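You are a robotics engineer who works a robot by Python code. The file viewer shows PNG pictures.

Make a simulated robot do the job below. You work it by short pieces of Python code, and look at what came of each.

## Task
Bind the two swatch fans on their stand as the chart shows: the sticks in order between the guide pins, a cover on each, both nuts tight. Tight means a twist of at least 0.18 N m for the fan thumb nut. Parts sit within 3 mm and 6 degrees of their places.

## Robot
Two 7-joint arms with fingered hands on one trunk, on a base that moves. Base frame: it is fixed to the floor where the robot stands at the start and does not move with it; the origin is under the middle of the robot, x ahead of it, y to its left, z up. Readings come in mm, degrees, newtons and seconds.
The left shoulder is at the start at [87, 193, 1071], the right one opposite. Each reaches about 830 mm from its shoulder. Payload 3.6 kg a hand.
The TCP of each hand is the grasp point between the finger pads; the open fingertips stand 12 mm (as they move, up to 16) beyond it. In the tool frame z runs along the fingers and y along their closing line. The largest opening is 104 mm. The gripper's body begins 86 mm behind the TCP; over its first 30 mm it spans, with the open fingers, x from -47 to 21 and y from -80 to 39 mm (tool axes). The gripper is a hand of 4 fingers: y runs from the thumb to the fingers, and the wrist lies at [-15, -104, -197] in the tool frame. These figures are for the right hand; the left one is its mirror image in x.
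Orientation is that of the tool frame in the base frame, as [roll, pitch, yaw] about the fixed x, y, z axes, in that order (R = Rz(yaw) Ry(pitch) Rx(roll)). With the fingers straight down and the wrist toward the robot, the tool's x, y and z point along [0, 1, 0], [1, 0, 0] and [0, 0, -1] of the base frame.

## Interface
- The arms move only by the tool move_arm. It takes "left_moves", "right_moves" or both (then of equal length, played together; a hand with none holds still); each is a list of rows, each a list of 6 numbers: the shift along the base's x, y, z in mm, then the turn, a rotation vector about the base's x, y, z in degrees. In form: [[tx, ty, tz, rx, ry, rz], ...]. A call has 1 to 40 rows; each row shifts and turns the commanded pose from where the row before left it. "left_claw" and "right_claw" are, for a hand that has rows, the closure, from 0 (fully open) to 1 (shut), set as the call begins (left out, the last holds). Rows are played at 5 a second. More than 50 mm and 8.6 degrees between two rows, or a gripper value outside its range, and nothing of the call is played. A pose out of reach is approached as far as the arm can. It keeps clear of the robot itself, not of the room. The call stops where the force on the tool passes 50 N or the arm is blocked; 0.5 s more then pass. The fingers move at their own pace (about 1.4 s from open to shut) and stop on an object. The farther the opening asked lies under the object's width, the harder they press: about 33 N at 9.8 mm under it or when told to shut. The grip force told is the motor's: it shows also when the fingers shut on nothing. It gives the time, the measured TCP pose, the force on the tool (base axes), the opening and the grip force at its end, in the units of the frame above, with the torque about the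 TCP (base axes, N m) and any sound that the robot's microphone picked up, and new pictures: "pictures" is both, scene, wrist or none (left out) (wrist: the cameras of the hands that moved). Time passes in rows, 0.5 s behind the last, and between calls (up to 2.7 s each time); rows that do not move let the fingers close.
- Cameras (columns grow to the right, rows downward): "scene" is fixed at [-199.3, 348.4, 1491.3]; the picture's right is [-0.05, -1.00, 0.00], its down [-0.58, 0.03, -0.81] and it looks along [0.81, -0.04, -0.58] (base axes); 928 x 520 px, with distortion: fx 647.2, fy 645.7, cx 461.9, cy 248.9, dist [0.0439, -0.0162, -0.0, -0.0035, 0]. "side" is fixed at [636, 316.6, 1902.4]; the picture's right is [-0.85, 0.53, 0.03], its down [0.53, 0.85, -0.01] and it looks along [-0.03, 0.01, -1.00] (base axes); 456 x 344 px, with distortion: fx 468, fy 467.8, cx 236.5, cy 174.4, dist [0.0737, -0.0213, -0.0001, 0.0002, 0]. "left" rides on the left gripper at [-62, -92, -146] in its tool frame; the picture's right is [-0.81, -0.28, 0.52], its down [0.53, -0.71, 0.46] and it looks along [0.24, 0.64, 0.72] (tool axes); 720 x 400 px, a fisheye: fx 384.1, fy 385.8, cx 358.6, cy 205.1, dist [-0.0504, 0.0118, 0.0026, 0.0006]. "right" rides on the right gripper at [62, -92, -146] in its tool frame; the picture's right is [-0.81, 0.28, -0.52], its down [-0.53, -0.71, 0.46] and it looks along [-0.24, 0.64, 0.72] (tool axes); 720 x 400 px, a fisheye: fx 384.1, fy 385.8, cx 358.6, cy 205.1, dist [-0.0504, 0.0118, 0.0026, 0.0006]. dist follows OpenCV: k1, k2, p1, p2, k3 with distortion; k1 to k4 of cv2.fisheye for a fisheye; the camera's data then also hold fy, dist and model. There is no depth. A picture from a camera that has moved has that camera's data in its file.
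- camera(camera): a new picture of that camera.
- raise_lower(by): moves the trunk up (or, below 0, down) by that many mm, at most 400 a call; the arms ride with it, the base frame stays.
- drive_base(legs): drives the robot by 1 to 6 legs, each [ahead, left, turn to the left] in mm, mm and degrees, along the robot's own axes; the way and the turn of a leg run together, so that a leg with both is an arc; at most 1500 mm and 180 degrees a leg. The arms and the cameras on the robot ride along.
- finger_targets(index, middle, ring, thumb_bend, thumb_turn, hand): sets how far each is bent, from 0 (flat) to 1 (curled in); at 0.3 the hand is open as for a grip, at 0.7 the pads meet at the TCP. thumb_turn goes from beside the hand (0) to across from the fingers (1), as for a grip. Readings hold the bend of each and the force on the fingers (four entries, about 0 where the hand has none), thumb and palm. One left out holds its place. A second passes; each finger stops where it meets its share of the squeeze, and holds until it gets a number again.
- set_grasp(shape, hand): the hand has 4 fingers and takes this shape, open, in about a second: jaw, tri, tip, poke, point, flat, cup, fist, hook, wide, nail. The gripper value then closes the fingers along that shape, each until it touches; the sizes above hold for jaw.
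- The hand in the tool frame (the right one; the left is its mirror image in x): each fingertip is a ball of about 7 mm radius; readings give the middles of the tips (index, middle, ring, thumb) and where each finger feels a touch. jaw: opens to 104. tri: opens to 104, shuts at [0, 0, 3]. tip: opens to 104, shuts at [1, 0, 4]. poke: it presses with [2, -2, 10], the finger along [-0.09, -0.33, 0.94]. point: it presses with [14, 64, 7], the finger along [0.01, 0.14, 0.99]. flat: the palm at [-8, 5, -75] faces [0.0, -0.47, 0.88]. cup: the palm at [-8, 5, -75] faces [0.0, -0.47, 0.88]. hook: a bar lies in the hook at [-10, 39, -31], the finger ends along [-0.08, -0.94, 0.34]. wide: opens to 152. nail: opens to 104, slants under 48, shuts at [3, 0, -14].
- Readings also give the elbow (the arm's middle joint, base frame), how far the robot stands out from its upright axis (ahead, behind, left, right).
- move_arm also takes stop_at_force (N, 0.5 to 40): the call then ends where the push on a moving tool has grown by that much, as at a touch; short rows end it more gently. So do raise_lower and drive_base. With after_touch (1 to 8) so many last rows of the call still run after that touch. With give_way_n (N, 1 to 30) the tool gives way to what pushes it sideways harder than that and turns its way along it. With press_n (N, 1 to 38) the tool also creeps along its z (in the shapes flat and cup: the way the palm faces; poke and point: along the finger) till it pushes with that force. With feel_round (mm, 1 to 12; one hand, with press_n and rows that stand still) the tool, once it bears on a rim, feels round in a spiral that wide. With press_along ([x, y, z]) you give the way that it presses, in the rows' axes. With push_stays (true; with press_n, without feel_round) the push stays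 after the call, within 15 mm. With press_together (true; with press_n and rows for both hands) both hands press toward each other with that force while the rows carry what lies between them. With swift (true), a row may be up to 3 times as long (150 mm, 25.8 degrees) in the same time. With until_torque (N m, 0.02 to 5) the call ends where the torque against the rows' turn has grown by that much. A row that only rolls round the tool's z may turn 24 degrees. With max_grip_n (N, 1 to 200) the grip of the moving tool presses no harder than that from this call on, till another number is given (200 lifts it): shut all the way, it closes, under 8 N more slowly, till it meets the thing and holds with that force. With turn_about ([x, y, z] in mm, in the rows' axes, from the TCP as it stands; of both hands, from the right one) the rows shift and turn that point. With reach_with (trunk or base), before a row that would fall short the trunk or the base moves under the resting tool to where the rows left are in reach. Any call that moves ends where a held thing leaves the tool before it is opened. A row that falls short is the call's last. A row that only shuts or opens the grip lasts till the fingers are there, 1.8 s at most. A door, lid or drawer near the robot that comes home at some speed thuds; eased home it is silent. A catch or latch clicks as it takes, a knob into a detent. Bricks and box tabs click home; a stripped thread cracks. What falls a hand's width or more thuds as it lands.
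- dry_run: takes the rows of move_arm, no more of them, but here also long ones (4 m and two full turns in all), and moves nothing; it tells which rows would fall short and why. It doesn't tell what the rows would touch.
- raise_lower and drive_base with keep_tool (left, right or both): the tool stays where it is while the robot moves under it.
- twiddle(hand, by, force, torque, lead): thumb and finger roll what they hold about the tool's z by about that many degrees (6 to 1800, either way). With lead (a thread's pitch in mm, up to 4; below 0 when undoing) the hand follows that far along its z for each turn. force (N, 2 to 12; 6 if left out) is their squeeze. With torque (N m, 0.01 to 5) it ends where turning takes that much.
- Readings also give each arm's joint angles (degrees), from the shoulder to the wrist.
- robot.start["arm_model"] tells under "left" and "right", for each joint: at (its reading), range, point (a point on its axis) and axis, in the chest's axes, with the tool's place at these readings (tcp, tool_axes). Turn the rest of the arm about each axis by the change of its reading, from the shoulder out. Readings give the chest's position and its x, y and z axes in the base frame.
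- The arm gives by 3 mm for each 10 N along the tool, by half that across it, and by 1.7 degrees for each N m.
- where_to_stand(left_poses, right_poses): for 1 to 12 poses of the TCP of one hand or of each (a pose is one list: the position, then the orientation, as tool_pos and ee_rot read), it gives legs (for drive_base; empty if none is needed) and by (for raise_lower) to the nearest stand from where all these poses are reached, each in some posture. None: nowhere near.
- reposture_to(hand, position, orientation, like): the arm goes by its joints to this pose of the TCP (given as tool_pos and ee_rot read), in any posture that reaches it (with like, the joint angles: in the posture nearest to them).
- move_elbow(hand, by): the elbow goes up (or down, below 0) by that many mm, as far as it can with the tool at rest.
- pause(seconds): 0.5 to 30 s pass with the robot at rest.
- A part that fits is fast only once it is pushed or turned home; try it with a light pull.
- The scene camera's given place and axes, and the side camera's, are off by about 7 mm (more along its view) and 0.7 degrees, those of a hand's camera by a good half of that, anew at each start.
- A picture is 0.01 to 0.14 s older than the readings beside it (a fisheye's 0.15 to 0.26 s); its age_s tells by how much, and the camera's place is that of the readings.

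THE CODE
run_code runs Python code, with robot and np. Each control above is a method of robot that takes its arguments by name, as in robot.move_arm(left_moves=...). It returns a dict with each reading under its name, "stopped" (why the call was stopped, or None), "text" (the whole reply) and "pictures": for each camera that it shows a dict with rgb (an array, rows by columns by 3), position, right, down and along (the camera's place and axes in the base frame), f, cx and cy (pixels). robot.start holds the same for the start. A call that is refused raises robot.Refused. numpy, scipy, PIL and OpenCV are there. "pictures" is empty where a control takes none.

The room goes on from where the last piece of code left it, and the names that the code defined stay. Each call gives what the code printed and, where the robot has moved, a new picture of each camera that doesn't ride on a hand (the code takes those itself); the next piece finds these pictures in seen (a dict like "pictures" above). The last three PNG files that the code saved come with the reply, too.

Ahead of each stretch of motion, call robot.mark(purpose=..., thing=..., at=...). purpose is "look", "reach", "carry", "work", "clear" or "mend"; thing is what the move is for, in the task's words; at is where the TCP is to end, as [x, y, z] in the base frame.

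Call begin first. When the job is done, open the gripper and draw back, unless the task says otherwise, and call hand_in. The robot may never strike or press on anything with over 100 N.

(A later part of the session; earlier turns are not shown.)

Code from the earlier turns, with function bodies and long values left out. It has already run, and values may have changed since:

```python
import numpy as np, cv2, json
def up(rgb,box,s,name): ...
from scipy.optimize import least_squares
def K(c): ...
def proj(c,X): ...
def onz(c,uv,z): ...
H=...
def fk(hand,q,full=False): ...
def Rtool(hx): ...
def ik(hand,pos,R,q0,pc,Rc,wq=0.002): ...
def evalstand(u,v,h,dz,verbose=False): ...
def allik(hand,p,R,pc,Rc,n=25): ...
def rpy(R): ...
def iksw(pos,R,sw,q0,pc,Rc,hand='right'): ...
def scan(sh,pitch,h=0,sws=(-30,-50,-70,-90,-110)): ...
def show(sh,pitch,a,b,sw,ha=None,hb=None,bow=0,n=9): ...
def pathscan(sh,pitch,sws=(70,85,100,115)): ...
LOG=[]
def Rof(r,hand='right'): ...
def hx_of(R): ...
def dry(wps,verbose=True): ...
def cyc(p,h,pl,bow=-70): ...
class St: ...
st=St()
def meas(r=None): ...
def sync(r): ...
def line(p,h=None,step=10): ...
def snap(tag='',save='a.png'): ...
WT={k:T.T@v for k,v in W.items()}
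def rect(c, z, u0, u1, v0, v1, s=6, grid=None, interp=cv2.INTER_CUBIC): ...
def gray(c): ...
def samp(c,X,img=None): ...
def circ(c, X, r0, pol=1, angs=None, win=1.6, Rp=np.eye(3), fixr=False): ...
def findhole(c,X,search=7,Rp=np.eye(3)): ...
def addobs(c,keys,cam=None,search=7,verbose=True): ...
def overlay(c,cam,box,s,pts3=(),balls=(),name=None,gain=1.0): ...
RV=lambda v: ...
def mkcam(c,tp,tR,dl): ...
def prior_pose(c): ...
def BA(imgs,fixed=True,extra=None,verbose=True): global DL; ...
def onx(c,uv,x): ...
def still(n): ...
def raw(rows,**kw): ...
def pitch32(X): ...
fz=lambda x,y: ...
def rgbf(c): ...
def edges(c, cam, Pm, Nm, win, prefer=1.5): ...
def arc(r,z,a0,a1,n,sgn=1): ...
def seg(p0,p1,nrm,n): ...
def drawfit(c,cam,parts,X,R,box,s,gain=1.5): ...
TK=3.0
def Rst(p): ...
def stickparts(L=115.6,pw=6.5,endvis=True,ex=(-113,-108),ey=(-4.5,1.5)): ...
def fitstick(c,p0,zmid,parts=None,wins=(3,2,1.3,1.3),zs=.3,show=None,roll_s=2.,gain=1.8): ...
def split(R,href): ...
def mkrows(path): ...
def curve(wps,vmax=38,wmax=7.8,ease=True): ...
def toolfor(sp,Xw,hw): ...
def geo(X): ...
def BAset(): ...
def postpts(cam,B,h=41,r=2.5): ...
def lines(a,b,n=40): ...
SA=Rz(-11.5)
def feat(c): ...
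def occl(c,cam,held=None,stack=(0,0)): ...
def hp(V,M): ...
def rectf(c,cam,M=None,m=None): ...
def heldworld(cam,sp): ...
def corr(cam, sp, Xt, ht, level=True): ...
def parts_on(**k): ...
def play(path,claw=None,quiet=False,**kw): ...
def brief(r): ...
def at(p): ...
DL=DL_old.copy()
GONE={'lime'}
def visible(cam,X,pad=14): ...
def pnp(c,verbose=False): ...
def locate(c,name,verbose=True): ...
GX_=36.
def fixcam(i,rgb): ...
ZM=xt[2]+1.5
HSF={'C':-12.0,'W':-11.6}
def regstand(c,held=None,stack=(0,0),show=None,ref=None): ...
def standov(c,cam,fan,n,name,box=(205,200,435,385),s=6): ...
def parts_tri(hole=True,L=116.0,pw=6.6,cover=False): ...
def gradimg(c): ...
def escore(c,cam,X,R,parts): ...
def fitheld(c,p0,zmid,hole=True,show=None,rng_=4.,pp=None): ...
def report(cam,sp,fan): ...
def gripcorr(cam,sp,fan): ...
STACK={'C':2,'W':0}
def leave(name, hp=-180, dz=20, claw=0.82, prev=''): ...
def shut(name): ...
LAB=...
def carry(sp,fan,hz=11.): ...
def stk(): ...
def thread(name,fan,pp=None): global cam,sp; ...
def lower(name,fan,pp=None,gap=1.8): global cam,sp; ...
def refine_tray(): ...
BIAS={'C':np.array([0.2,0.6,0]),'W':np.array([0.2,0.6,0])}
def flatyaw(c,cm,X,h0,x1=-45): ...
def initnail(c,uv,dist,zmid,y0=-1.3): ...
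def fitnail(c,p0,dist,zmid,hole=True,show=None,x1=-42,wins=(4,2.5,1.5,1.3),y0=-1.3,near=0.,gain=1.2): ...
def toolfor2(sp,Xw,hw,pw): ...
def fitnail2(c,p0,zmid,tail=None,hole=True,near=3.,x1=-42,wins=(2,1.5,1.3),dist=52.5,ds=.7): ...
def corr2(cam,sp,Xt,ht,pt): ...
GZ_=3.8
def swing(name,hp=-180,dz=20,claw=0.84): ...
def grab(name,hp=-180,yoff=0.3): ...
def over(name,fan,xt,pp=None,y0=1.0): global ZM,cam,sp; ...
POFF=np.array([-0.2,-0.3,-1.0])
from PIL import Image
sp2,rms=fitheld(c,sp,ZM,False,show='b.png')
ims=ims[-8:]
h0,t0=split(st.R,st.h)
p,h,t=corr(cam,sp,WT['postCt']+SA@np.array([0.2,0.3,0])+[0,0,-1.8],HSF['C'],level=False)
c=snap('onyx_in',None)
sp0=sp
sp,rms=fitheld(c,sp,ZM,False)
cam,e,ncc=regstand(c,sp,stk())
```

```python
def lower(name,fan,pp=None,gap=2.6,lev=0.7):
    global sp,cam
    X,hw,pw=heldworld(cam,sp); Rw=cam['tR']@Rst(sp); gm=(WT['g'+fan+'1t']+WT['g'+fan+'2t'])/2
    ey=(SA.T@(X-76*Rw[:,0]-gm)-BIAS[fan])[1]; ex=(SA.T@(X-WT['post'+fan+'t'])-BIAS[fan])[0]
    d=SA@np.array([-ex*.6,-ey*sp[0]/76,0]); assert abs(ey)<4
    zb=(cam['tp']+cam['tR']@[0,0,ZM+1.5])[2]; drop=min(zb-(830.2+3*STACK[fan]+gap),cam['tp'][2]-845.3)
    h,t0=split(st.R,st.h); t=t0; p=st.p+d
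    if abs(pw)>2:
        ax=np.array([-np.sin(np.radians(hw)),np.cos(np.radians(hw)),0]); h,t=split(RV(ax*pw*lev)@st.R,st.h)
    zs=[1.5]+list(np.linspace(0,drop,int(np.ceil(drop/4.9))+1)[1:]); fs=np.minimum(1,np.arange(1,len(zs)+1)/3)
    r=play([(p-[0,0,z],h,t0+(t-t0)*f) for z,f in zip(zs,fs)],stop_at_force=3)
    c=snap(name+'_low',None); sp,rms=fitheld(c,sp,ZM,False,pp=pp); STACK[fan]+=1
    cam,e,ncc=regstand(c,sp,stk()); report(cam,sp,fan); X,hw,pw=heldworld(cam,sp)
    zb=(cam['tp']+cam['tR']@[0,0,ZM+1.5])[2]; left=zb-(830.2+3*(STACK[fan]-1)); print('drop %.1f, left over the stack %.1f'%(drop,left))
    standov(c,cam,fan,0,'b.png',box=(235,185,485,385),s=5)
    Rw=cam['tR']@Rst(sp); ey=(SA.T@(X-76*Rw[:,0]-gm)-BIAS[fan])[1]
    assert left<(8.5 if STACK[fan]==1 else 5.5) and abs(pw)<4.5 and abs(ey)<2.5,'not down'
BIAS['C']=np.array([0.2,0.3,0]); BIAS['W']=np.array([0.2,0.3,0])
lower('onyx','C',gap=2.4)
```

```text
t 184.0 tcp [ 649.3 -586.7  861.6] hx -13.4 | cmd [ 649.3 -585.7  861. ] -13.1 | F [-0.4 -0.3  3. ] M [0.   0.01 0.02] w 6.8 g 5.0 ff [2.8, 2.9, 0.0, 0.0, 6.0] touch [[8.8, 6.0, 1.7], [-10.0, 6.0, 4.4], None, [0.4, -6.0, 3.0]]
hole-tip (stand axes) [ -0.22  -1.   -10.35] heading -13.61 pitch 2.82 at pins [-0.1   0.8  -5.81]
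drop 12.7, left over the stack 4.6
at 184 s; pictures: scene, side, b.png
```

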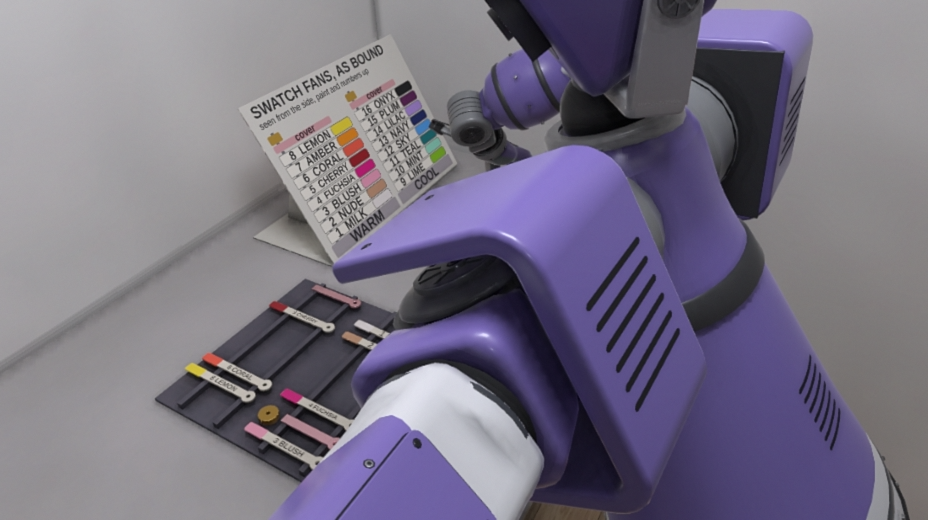

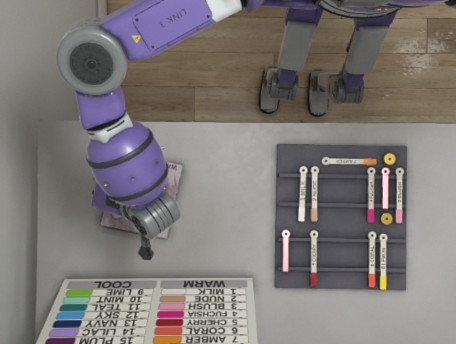

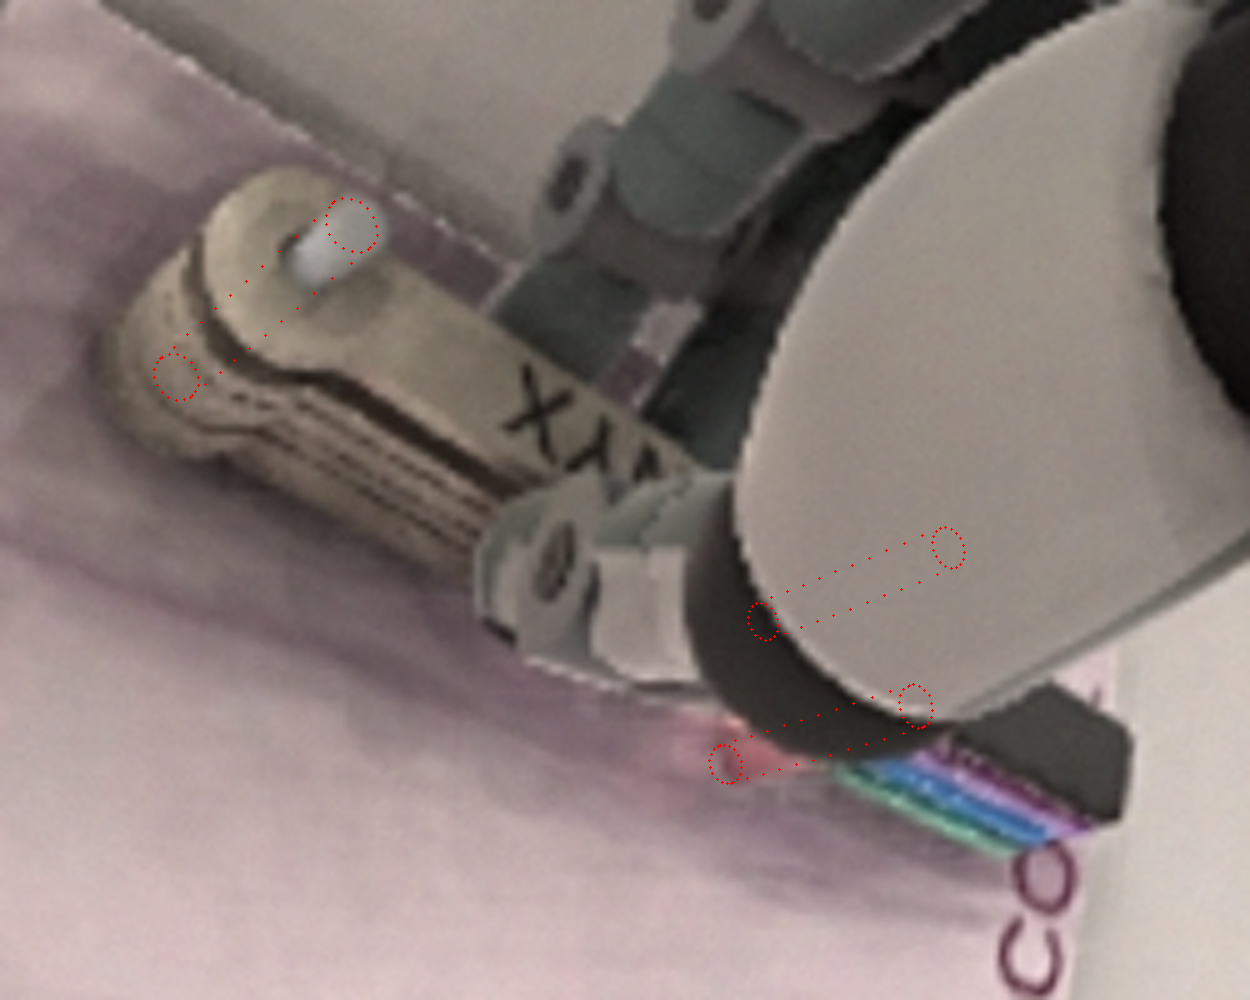

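```python
for cc in LOG[-14:]:
    if cc['tag'].endswith(('_pre','_down','_shut')) and 'obs' in cc:
        print(cc['tag'])
        for k,uv in cc['obs'].items():
            X=onz(cc['cam'],uv,WT[k][2]); print('   ',k,(X-WT[k]).round(2))
print(list(H)); print(LAB)
cc=[c for c in LOG if c['tag']=='onyx_pre'][-1]
overlay(cc,cc['cam'],(0,0,720,400),2,pts3=[np.array([WT[k] for k in H if k not in GONE])],name='a.png')
```

```text
plum_down
    onyx [ 0.09 -0.12  0.  ]
    fuchsia [-0.11  0.04  0.  ]
    cherry [-0.13  0.26  0.  ]
    coral [-0.    0.01  0.  ]
    lemon [ 0.4  -0.03  0.  ]
plum_shut
    onyx [-0.02 -0.11  0.  ]
    fuchsia [ 0.04 -0.03  0.  ]
    cherry [-0.09  0.12  0.  ]
    coral [0.13 0.06 0.  ]
    lemon [0.12 0.14 0.  ]
onyx_pre
    milk [0.11 5.58 0.  ]
    nude [-0.03 -0.23  0.  ]
    onyx [-0. -0.  0.]
    fuchsia [0.15 0.09 0.  ]
    covA [-0.01 -0.02  0.  ]
    amber [-0.27 -0.19  0.  ]
onyx_down
    milk [0.05 5.61 0.  ]
    nude [-0.05 -0.19  0.  ]
    fuchsia [-0.06  0.08  0.  ]
    covA [ 0.35 -0.28  0.  ]
    blush [-0.11  0.12  0.  ]
    amber [-0.14 -0.18  0.  ]
onyx_shut
    milk [0.15 5.71 0.  ]
    nude [-0.01 -0.36  0.  ]
    fuchsia [-0.07  0.07  0.  ]
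    covA [0.16 0.01 0.  ]
    amber [-0.09 -0.1   0.  ]
['teal', 'milk', 'nude', 'onyx', 'mint', 'fuchsia', 'covA', 'blush', 'covB', 'cherry', 'lilac', 'plum', 'sky', 'coral', 'lemon', 'navy', 'lime', 'amber', 'nutA', 'nutB']
{'milk': '1 MILK', 'nude': '2 NUDE', 'blush': '3 BLUSH', 'fuchsia': '4 FUCHSIA', 'cherry': '5 CHERRY', 'coral': '6 CORAL', 'amber': '7 AMBER', 'lemon': '8 LEMON', 'lime': '9 LIME', 'mint': '10 MINT', 'teal': '11 TEAL', 'sky': '12 SKY', 'navy': '13 NAVY', 'lilac': '14 LILAC', 'plum': '15 PLUM', 'onyx': '16 ONYX', 'covA': 'cover', 'covB': 'cover'}
at 184 s; pictures: a.png
```

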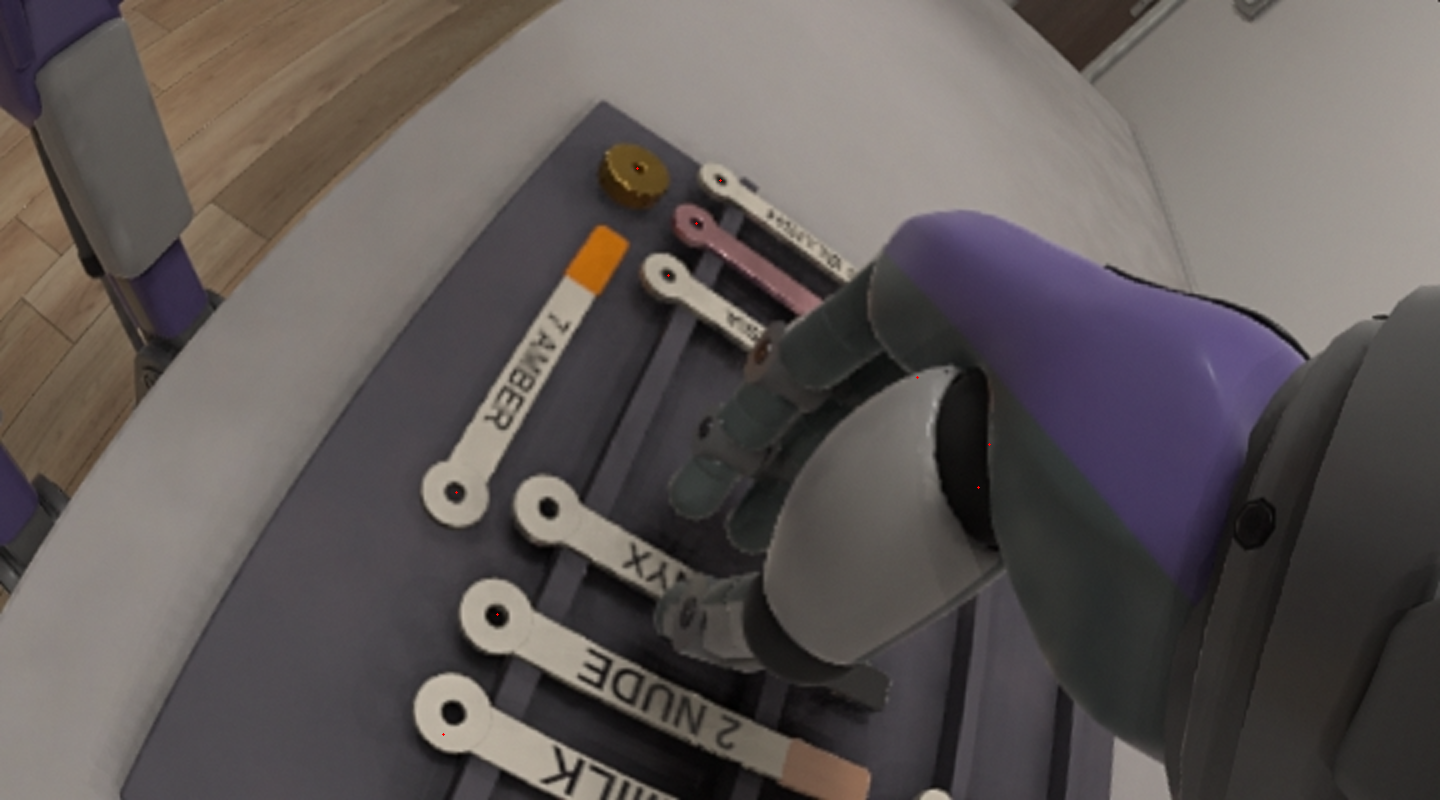

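```python
WT['milk']=WT['milk']+[0.1,5.65,0]
for cc in LOG:
    if cc['tag'].endswith(('_low','_in')) and 'cam' in cc: pass
s=seen['side']; 
up(s['rgb'],(260,130,420,300),7,'a.png')
```

```text
at 184 s; pictures: a.png
```

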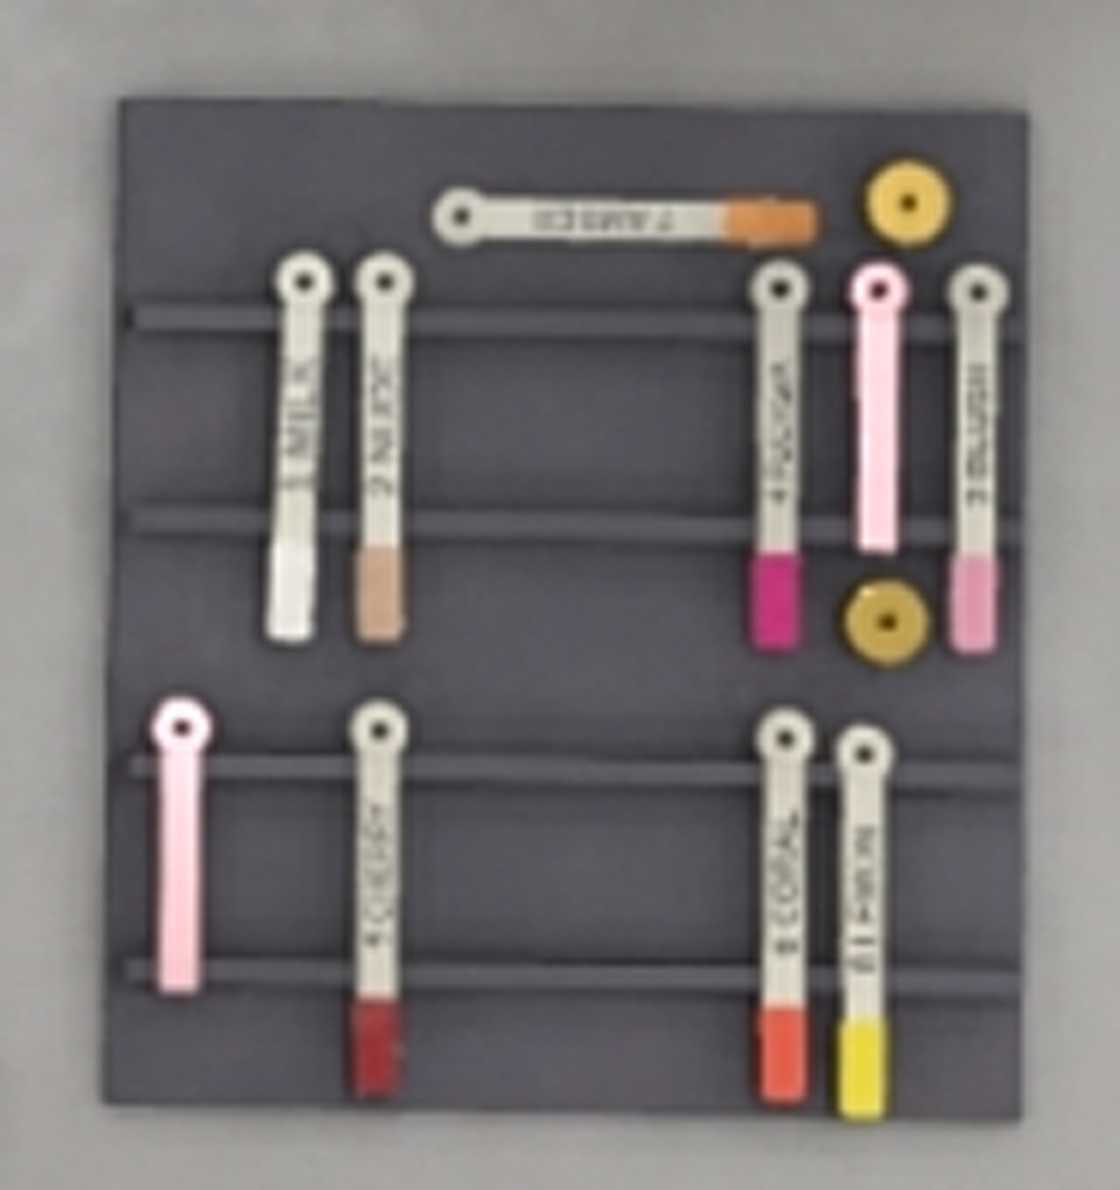

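```python
def nm(name): return 'cover' if name[:3]=='cov' else 'stick '+LAB[name]
def leave(name,hp=-180,dz=20,claw=0.845,yo=0.3):
    tp=WT[name]-Rtool(hp)@np.array([GX_,yo,GZ_]); pg=tp-POFF+[0,0,dz]
    robot.mark(purpose='reach',thing=nm(name),at=at(tp))
    p0=st.p.copy(); h0,t0=split(st.R,st.h); top=np.array([p0[0],p0[1],890.]); mid=np.array([(p0[0]+pg[0])/2-65,(p0[1]+pg[1])/2,914])
    path=[(p0,h0,t0),(p0+[0,0,1],h0,t0)]+curve([(p0+[0,0,16],h0,t0),(top,h0-1,t0*.5),(top+[-12,35,17],h0-13),(mid,(h0+hp)/2),(pg+[-3,-16,22],hp+6),(pg+[0,0,2],hp)])+[(pg,hp,np.zeros(3))]
    rows,_,_=mkrows(path); o=robot.dry_run(right_moves=rows)['text']; assert o.startswith('every row'),o
    return play(path,claw=claw)
r=leave('covB'); assert not r['stopped']
c=snap('covB_pre','a.png'); cam,X,xt=locate(c,'covB'); print(flatyaw(c,cam,X,-180,-30))
```

```text
t 190.9 tcp [ 764.5 -219.9  861.2] hx 180.0 | cmd [ 763.9 -219.   862.6] -180.0 | F [ 0.5 -0.2 -0.2] M [ 0.01 -0.    0.  ] w 15.6 g 0.1 ff [0.0, 0.0, 0.0, 0.0, 0.0] touch None
pnp ['milk', 'nude', 'covB', 'cherry', 'amber'] [ 0.31 -0.31  1.15 -0.    0.25 -0.11] rms px 0.22
covB hole [ 727.69 -219.16  837.8 ] in tool [36.87  0.25 24.93] tool [ 764.78 -219.48  862.4 ]
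-180.8000000000003
at 191 s; pictures: scene, side, a.png
```

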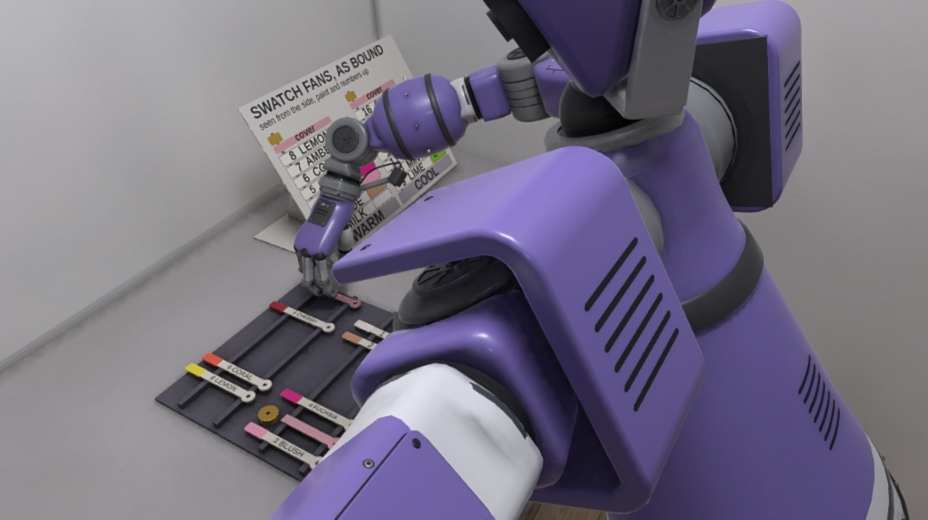

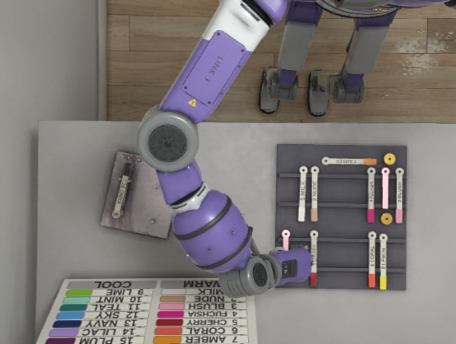

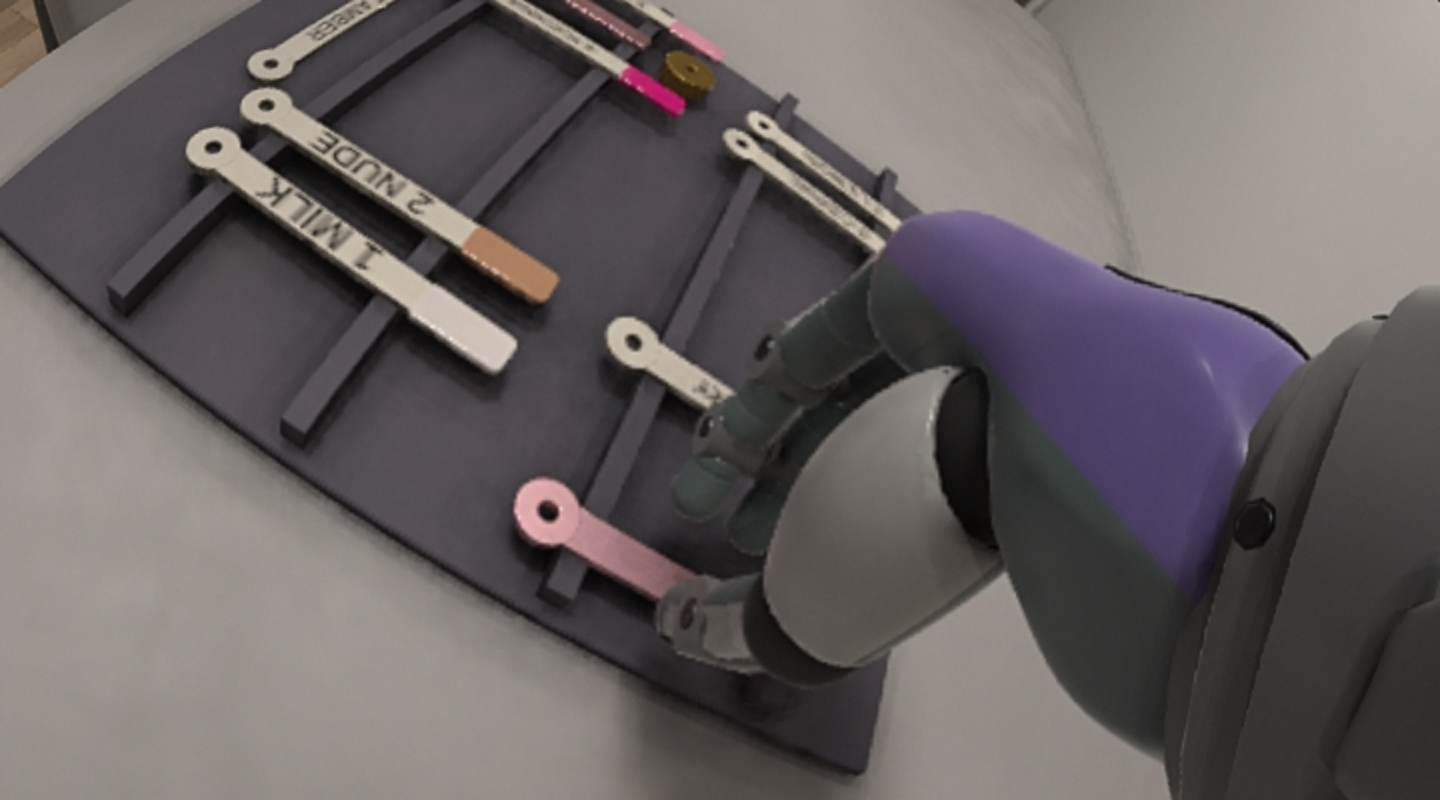

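```python
print('milk yaw',flatyaw(c,cam,WT['milk'],-181,-80),'nude',flatyaw(c,cam,WT['nude'],-180,-80))
xt=grab('covB')
c=LOG[-1]
ppc=[arc(2.75,0,0,345,24),arc(9.05,0,20,130,10),arc(9.05,TK,-125,0,12),seg([-10,6.05,0],[-19,6.05,0],[0,1,0],6),seg([-10,-6.05,TK],[-28,-6.05,TK],[0,-1,0],10)]
def fitcov(c,p0,zmid,hole=True,show=None,ps=1.0,wins=(3,2,1.3,1.2)):
    ct=mkcam(c,np.zeros(3),np.eye(3),DL); parts=ppc if hole else [arc(9.05,0,40,75,6)]+ppc[2:]; p=np.array(p0,float)
    Pm,Nn,Tt=[np.vstack([a[i] for a in parts]) for i in range(3)]
    for w in wins:
        R=Rst(p); q,n,g=edges(c,ct,p[:3]+Pm@R.T,(Nn@R.T,Tt@R.T),w); wt=np.clip(g/12,0,1)
        def f(p):
            R=Rst(p); mid=p[:3]+R@[-p[0],0,TK/2]
            return np.r_[wt*((proj(ct,p[:3]+Pm@R.T)-q)*n).sum(1)/.3,(mid[2]-zmid)*10,(p[3]-p0[3])/ps*2,(p[4]-p0[4])/4,p[5]/1.]
        s=least_squares(f,p,loss='soft_l1'); p=s.x
    if show:
        u=proj(ct,p[:3]).astype(int); Image.fromarray(drawfit(c,ct,parts,p[:3],Rst(p),(u[0]-40,u[1]-35,u[0]+100,u[1]+70),8,1.5)).save(show)
    return p,np.sqrt(np.mean(s.fun[:-4]**2))*.3
sp,rms=fitcov(c,[xt[0],xt[1],xt[2],0,0,0],xt[2]+1.5,show='a.png',ps=.3); print(sp,rms)
```

```text
milk yaw -181.9000000000003 nude -180.5000000000003
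pnp ['milk', 'nude', 'covB', 'cherry', 'amber'] [ 0.29 -0.31  1.17 -0.    0.24 -0.11] rms px 0.22
covB hole [ 727.69 -219.14  837.8 ] in tool [36.86  0.27 24.94] tool [ 764.76 -219.48  862.42]
pnp ['milk', 'nude', 'cherry'] [ 0.6  -1.36  0.46  0.03  0.09 -0.11] rms px 0.19
covB hole [ 727.49 -219.57  837.8 ] in tool [36.35  1.78  4.38] tool [ 763.86 -221.44  842.  ]
open: hole in tool [36.35  1.78  4.38] read z 841.7
t 193.1 tcp [ 763.5 -220.1  841.5] hx 180.0 | cmd [ 762.9 -219.2  841.5] -180.0 | F [0.7 0.2 1.5] M [-0.01  0.    0.01] w 6.7 g 4.8 ff [2.4, 2.9, 0.0, 0.0, 5.4] touch [[9.0, 5.3, 4.2], [-9.5, 4.8, 3.9], None, [-0.2, -6.5, 2.7]]
shut: hole in tool [36.67  1.8   3.15]
[36.55  1.8   3.17 -0.02  2.68 -0.15] 0.3353241177638339
at 193 s; pictures: scene, side, a.png
```

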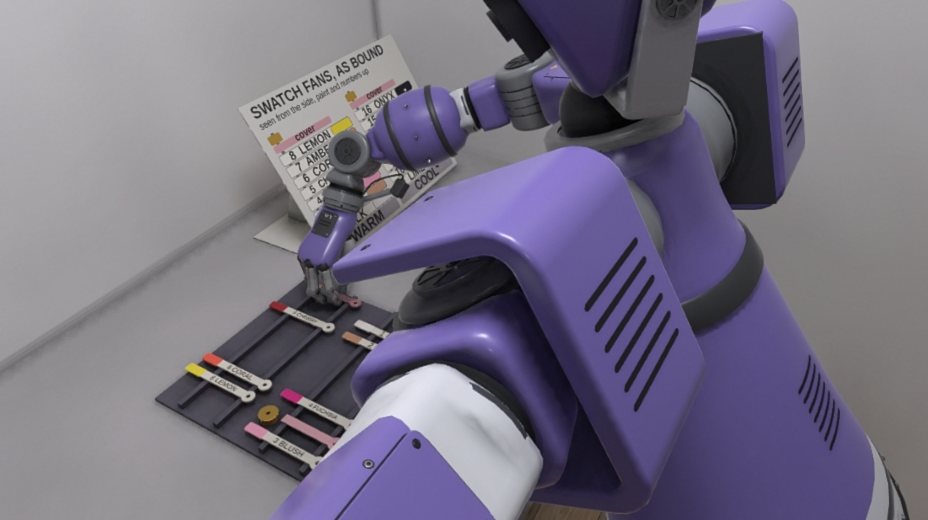

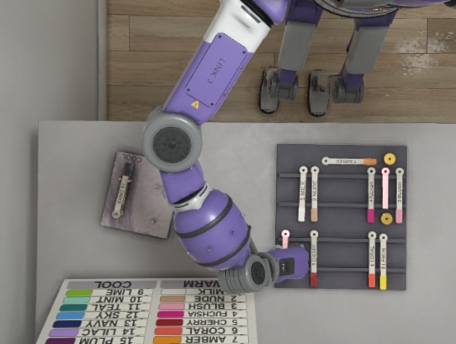

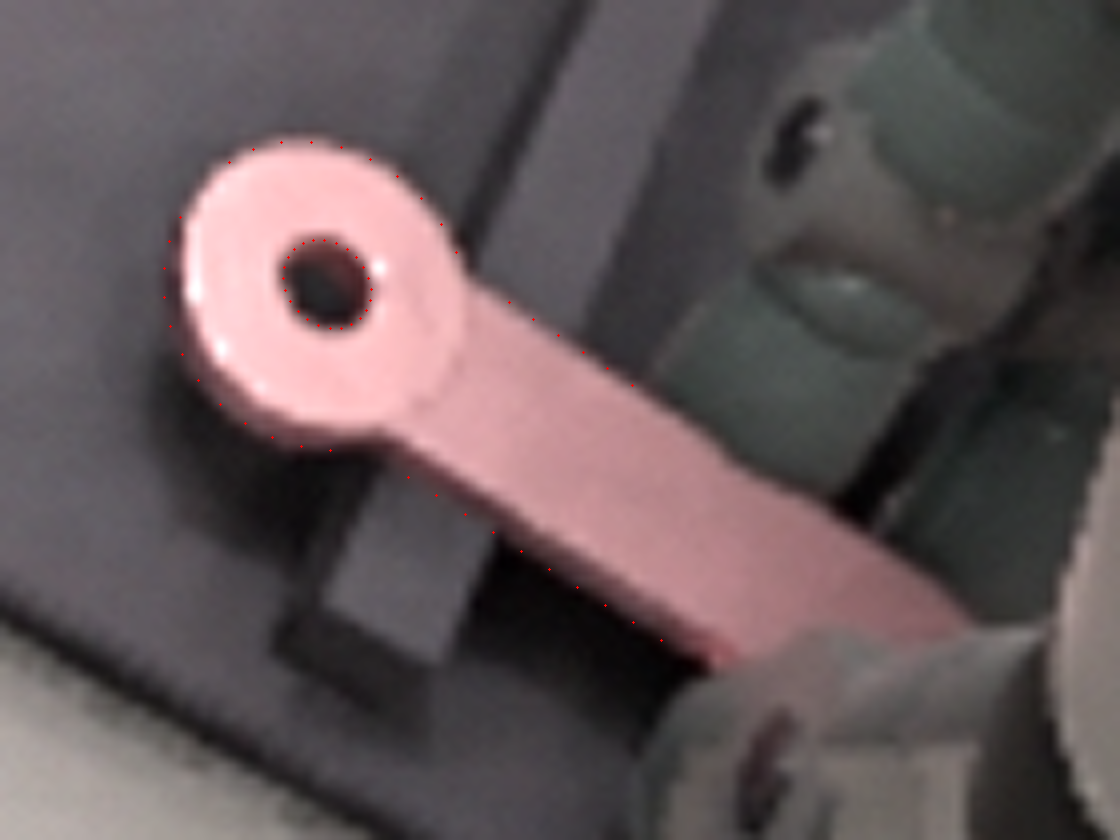

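```python
OFFS={'C':np.array([1.1,-1.9,-0.7]),'W':np.array([1.0,-1.5,-0.5])}
def overcov(name,fan,z0):
    global ZM,sp,cam
    ZM=z0+1.5; sp,rms=fitcov(LOG[-1],sp,ZM,ps=.3); sp[3]=0; sp[5]=0; print('on rails',sp)
    robot.mark(purpose='carry',thing='cover',at=at(WT['post'+fan+'b']-SA[:,0]*36+[0,0,3*STACK[fan]+8]))
    r=carry(sp,fan,9); assert not r['stopped']
    c=snap(name+'_over',None); sp0=sp; sp,rms=fitcov(c,sp,ZM,show='b.png',ps=1.5); print('held',sp,sp-sp0,round(rms,2))
    cam,e,ncc=regstand(c,sp,stk()); print('reg',e,round(ncc,2)); report(cam,sp,fan)
    standov(c,cam,fan,STACK[fan],'a.png',box=(235,185,485,385),s=5)
overcov('covB','C',3.7)
```

```text
on rails [36.46  2.14  3.71  0.    2.8   0.  ]
t 198.5 tcp [ 649.9 -587.1  883.9] hx -9.2 | cmd [ 648.3 -585.7  884.3] -8.7 | F [ 0.1  0.2 -0.1] M [-0.02  0.02 -0.01] w 5.7 g 4.9 ff [2.3, 2.7, 0.0, 0.1, 5.0] touch [[8.6, 5.9, 3.4], [-9.3, 5.9, 4.3], None, [0.4, -6.2, 4.0]]
held [36.35  0.93  3.9  -0.33  1.67 -0.16] [-0.1  -1.21  0.2  -0.33 -1.12 -0.16] 0.18
reg [ 0.33 -1.54  0.76 -0.54] 0.76
hole-tip (stand axes) [0.91 0.15 9.86] heading -11.47 pitch -0.44 at pins [ 0.89 -0.87 18.71]
at 199 s; pictures: scene, side, b.png, a.png
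```

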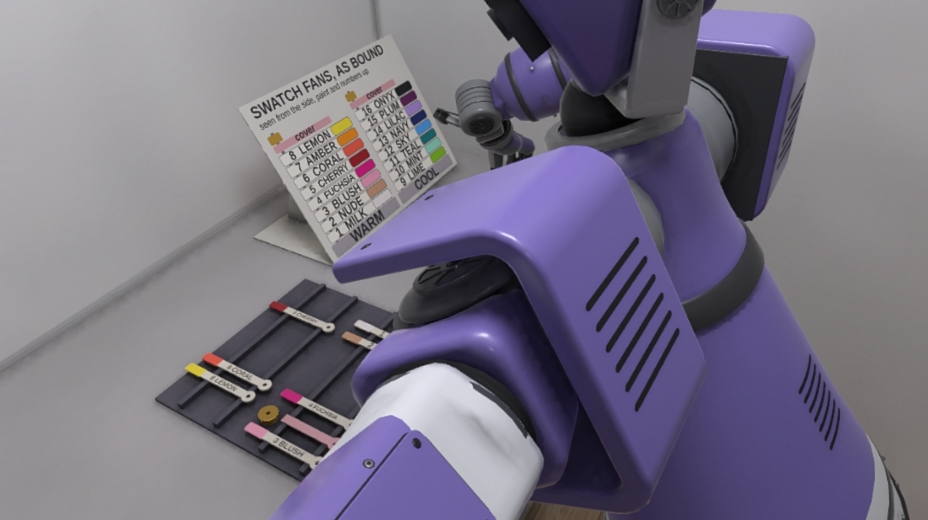

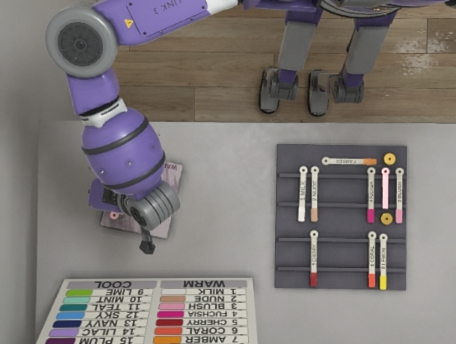

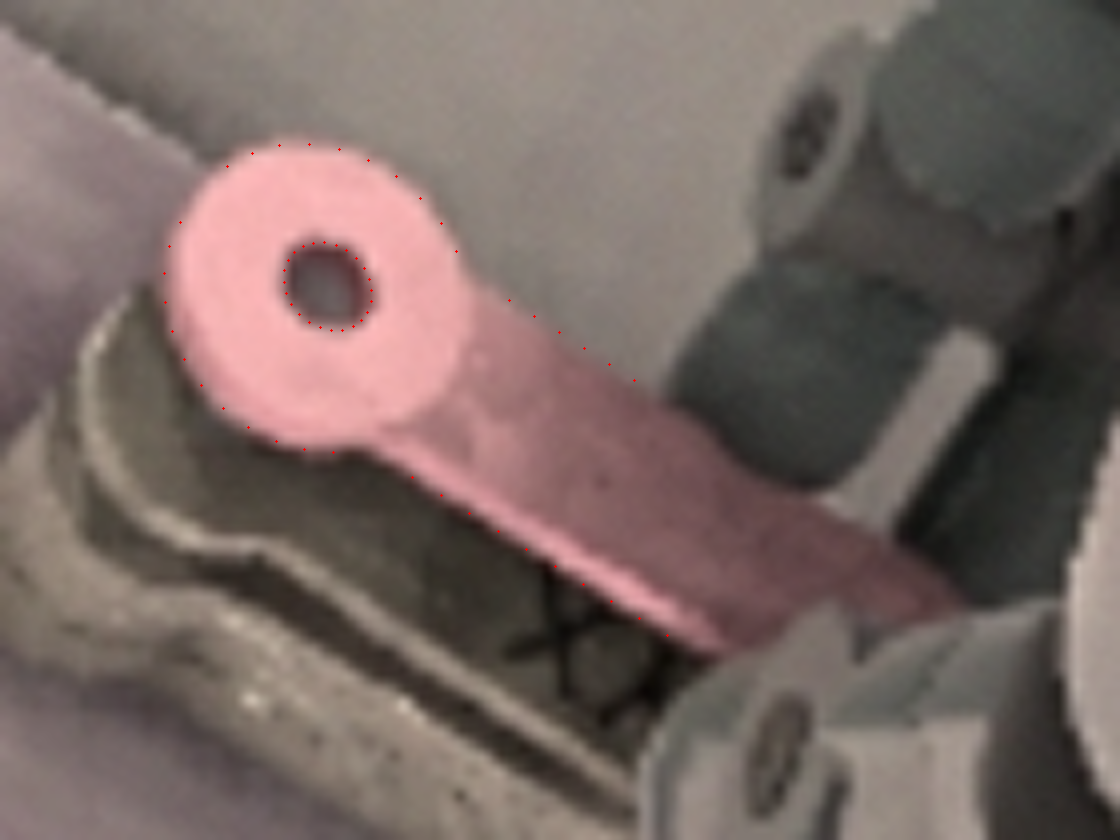

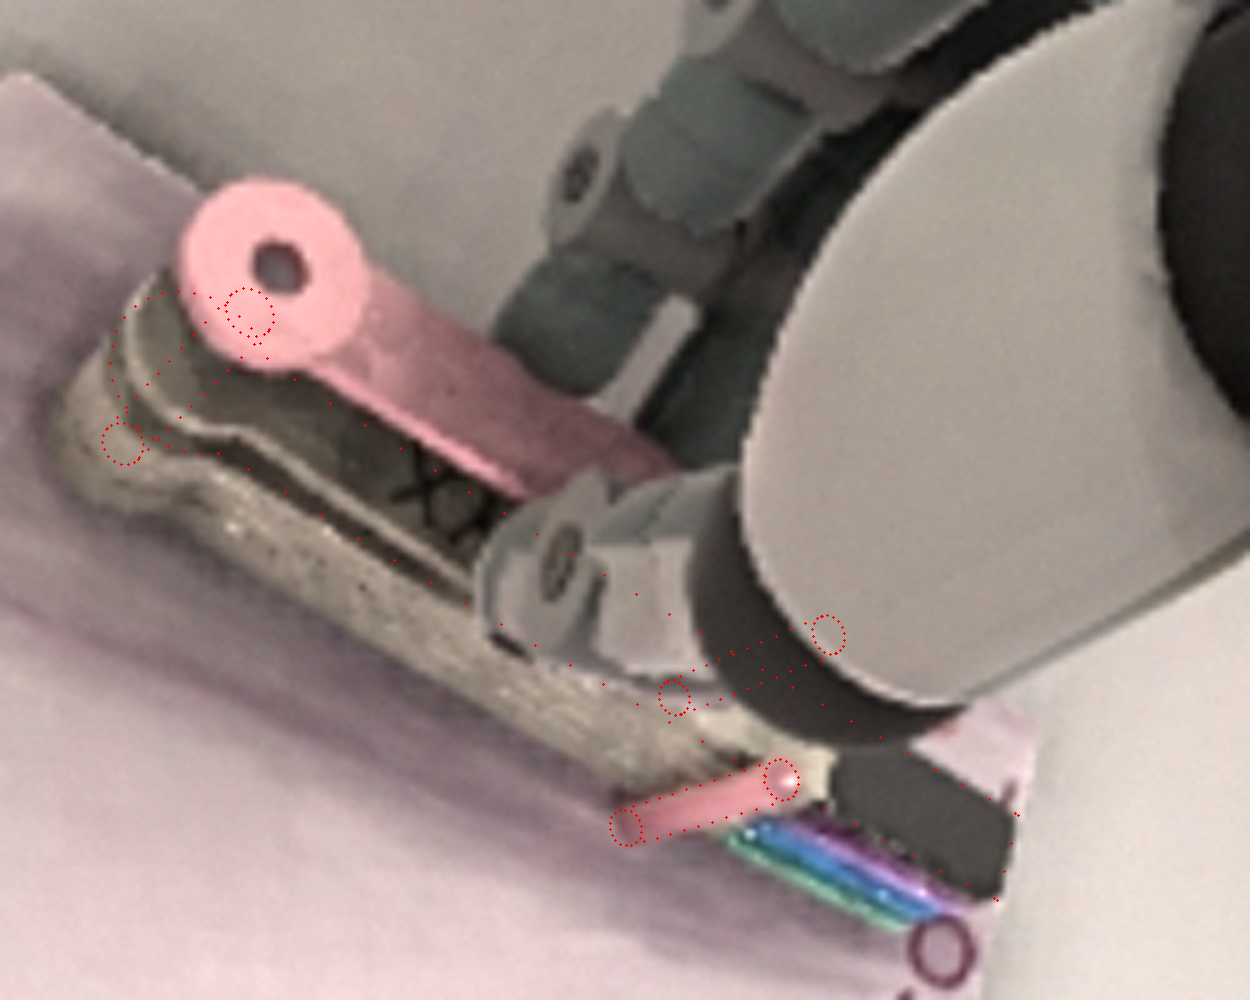

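```python
def thread(name,fan,pp=None,cov=False,level=True):
    global sp,cam
    p,h,t=corr(cam,sp,WT['post'+fan+'t']+SA@np.array([BIAS[fan][0],0,0])+[0,0,-1.8],HSF[fan],level=level); dz=st.p[2]-p[2]; print('step',p-st.p,round(h-st.h,2))
    assert np.linalg.norm((p-st.p)[:2])<7
    play([(p+SA@np.array([0,y,0])+[0,0,d],h,t) for d,y in((dz-1.5,1.),(6.5,.7),(4.5,-.3),(2.3,-.7),(0,-.1))])
    c=snap(name+'_in',None); sp0=sp
    sp,rms=fitcov(c,sp,ZM,False,ps=2) if cov else fitheld(c,sp,ZM,False,pp=pp); print('change in hand',sp-sp0,round(rms,2))
    cam,e,ncc=regstand(c,sp,stk()); print('reg',e,round(ncc,2)); report(cam,sp,fan)
    standov(c,cam,fan,STACK[fan],'a.png',box=(235,185,485,385),s=5)
    return sp-sp0
thread('covB','C',cov=True,level=False)
```

```text
step [ -0.63   0.45 -11.66] -0.73
t 200.0 tcp [ 647.7 -587.7  872.8] hx -9.8 | cmd [ 647.6 -585.4  872.6] -9.4 | F [-0.9 -0.7 -0.4] M [-0.03  0.01  0.03] w 5.7 g 5.1 ff [2.4, 2.7, 0.0, 0.0, 4.9] touch [[8.9, 6.2, 4.1], [-9.1, 5.7, 4.1], None, [-0.4, -5.9, 3.5]]
change in hand [-0.16  0.1   0.2  -0.33  0.31 -0.6 ] 0.23
reg [ 0.94 -0.86  0.5  -0.59] 0.73
hole-tip (stand axes) [-0.29  0.09 -1.72] heading -12.41 pitch -0.65 at pins [-0.29  0.31  7.41]
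at 200 s; pictures: scene, side, a.png
```

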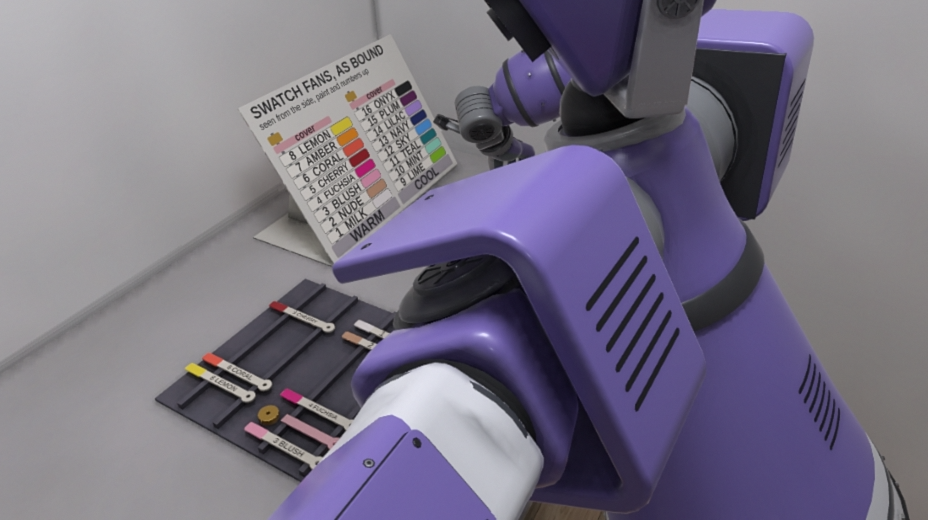

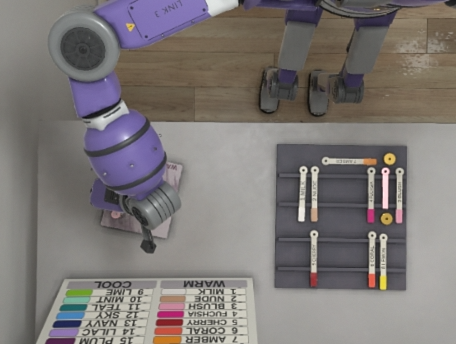

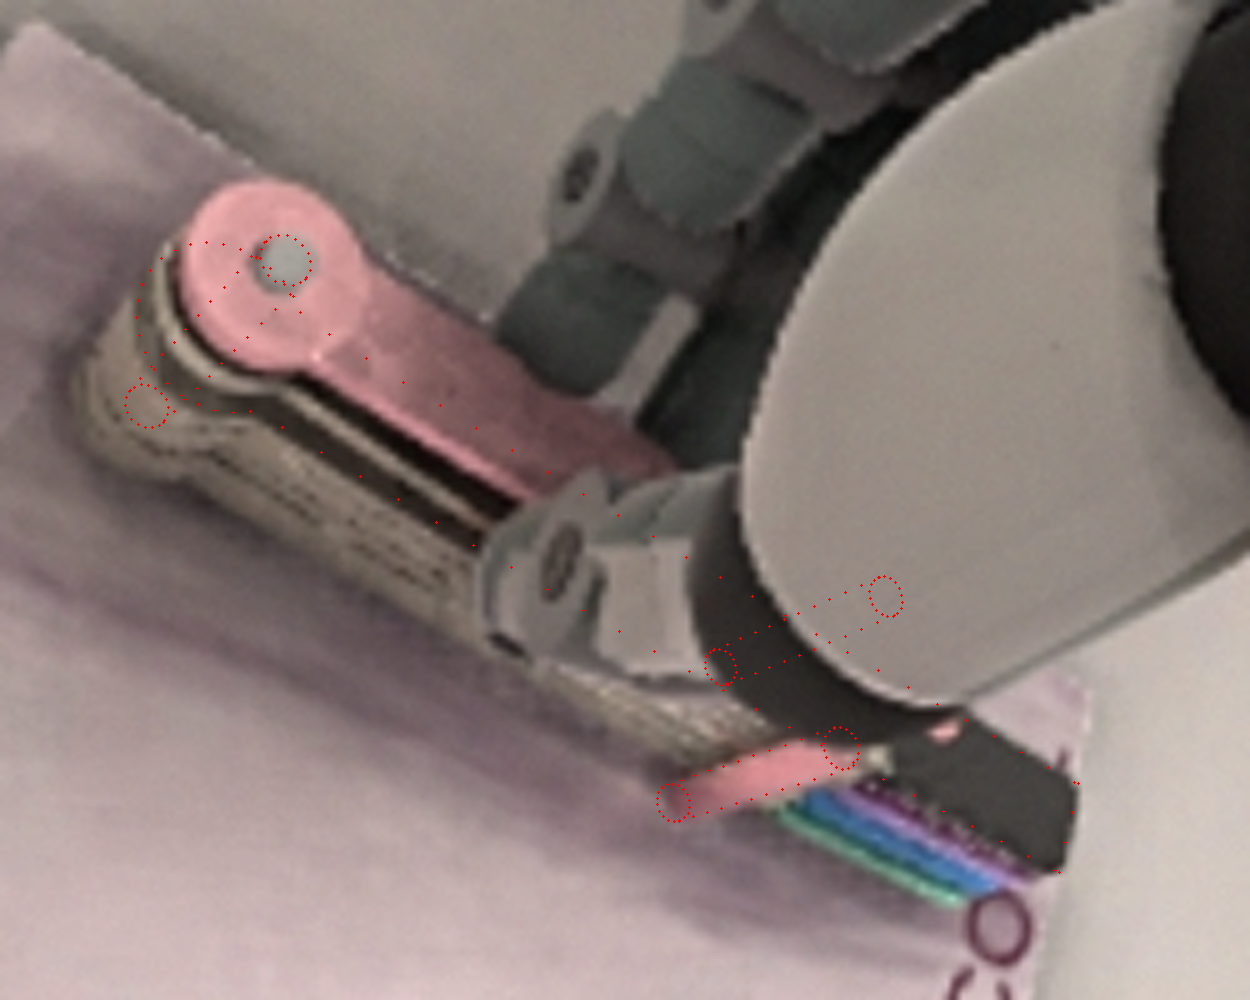

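```python
out=[]
for i,cc in enumerate(LOG):
    cm=cc.get('cam') or cc
    for fan in 'WC':
        try: u=proj(cm,WT['post'+fan+'b']+[0,0,22])
        except: continue
        d=np.linalg.norm(WT['post'+fan+'t']-cm['position']); al=(WT['post'+fan+'t']-cm['position'])@cm['along']
        if 30<u[0]<690 and 30<u[1]<370 and d<260 and al>0: out.append((i,cc['tag'],fan,round(d),u.round()))
for o in out: print(o)
```

```text
(8, 'stand_way', 'W', 229, array([189., 225.]))
(9, 'lime_over', 'C', 179, array([281., 259.]))
(10, 'lime_tip', 'C', 165, array([292., 254.]))
(11, 'lime_in', 'C', 160, array([298., 248.]))
(12, 'lime_mid', 'C', 150, array([318., 238.]))
(13, 'lime_mid2', 'C', 145, array([333., 227.]))
(14, 'lime_down', 'C', 142, array([343., 222.]))
(15, 'lime_placed', 'C', 208, array([244., 239.]))
(22, 'mint_over', 'C', 194, array([260., 267.]))
(23, 'mint_in', 'C', 171, array([280., 253.]))
(24, 'mint_low', 'C', 153, array([302., 230.]))
(28, 'teal_over', 'C', 185, array([272., 262.]))
(29, 'teal_in', 'C', 177, array([280., 252.]))
(30, 'teal_low', 'C', 154, array([299., 228.]))
(34, 'sky_over', 'C', 184, array([275., 259.]))
(35, 'sky_in', 'C', 176, array([279., 254.]))
(36, 'sky_low', 'C', 156, array([299., 235.]))
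(40, 'navy_over', 'C', 186, array([275., 261.]))
(41, 'navy_in', 'C', 177, array([278., 255.]))
(42, 'navy_low', 'C', 157, array([298., 239.]))
(46, 'lilac_over', 'W', 205, array([146., 242.]))
(46, 'lilac_over', 'C', 246, array([113., 129.]))
(47, 'lilac2_pre', 'W', 112, array([ 70., 365.]))
(48, 'lilac2_pre2', 'W', 113, array([ 71., 361.]))
(49, 'lilac2_press', 'W', 93, array([ 76., 365.]))
(50, 'lilac2_shut', 'W', 93, array([ 74., 364.]))
(51, 'lilac2_re', 'W', 95, array([ 78., 362.]))
(52, 'lilac2_press2', 'W', 92, array([ 76., 321.]))
(53, 'lilac2_shut2', 'W', 92, array([ 74., 321.]))
(54, 'lilac2_lift', 'W', 109, array([ 87., 333.]))
(55, 'lilac2_over', 'C', 182, array([243., 261.]))
(56, 'lilac2_tip', 'C', 174, array([254., 237.]))
(57, 'lilac2_low', 'C', 158, array([266., 213.]))
(58, 'lilac_placed', 'W', 182, array([181., 354.]))
(58, 'lilac_placed', 'C', 211, array([223., 222.]))
(62, 'plum_over', 'C', 181, array([268., 267.]))
(63, 'plum_in', 'C', 175, array([275., 252.]))
(64, 'plum_low', 'C', 162, array([287., 242.]))
(68, 'onyx_over', 'C', 183, array([270., 264.]))
(69, 'onyx_in', 'C', 178, array([278., 252.]))
(70, 'onyx_in2', 'C', 178, array([279., 252.]))
(71, 'onyx_re', 'C', 177, array([275., 255.]))
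(72, 'onyx_in', 'C', 173, array([278., 253.]))
(73, 'onyx_low', 'C', 166, array([287., 245.]))
(78, 'covB_over', 'C', 186, array([272., 260.]))
(79, 'covB_in', 'C', 177, array([278., 251.]))
at 200 s; pictures: none, as the robot has not moved
```

```python
ims=[]
for i,fan in [(52,'W'),(54,'W'),(47,'W'),(14,'C'),(15,'C'),(24,'C')]:
    cc=LOG[i]; cm=cc.get('cam') or cc; u=proj(cm,WT['post'+fan+'b']+[0,0,22]).astype(int)
    im=Image.fromarray(cc['rgb']).crop((u[0]-45,u[1]-45,u[0]+45,u[1]+45)).resize((540,540),Image.BICUBIC); ims.append(np.clip(np.array(im)*1.5,0,255).astype(np.uint8))
Image.fromarray(np.vstack([np.hstack(ims[:3]),np.hstack(ims[3:])])).save('a.png')
```

```text
at 200 s; pictures: a.png
```

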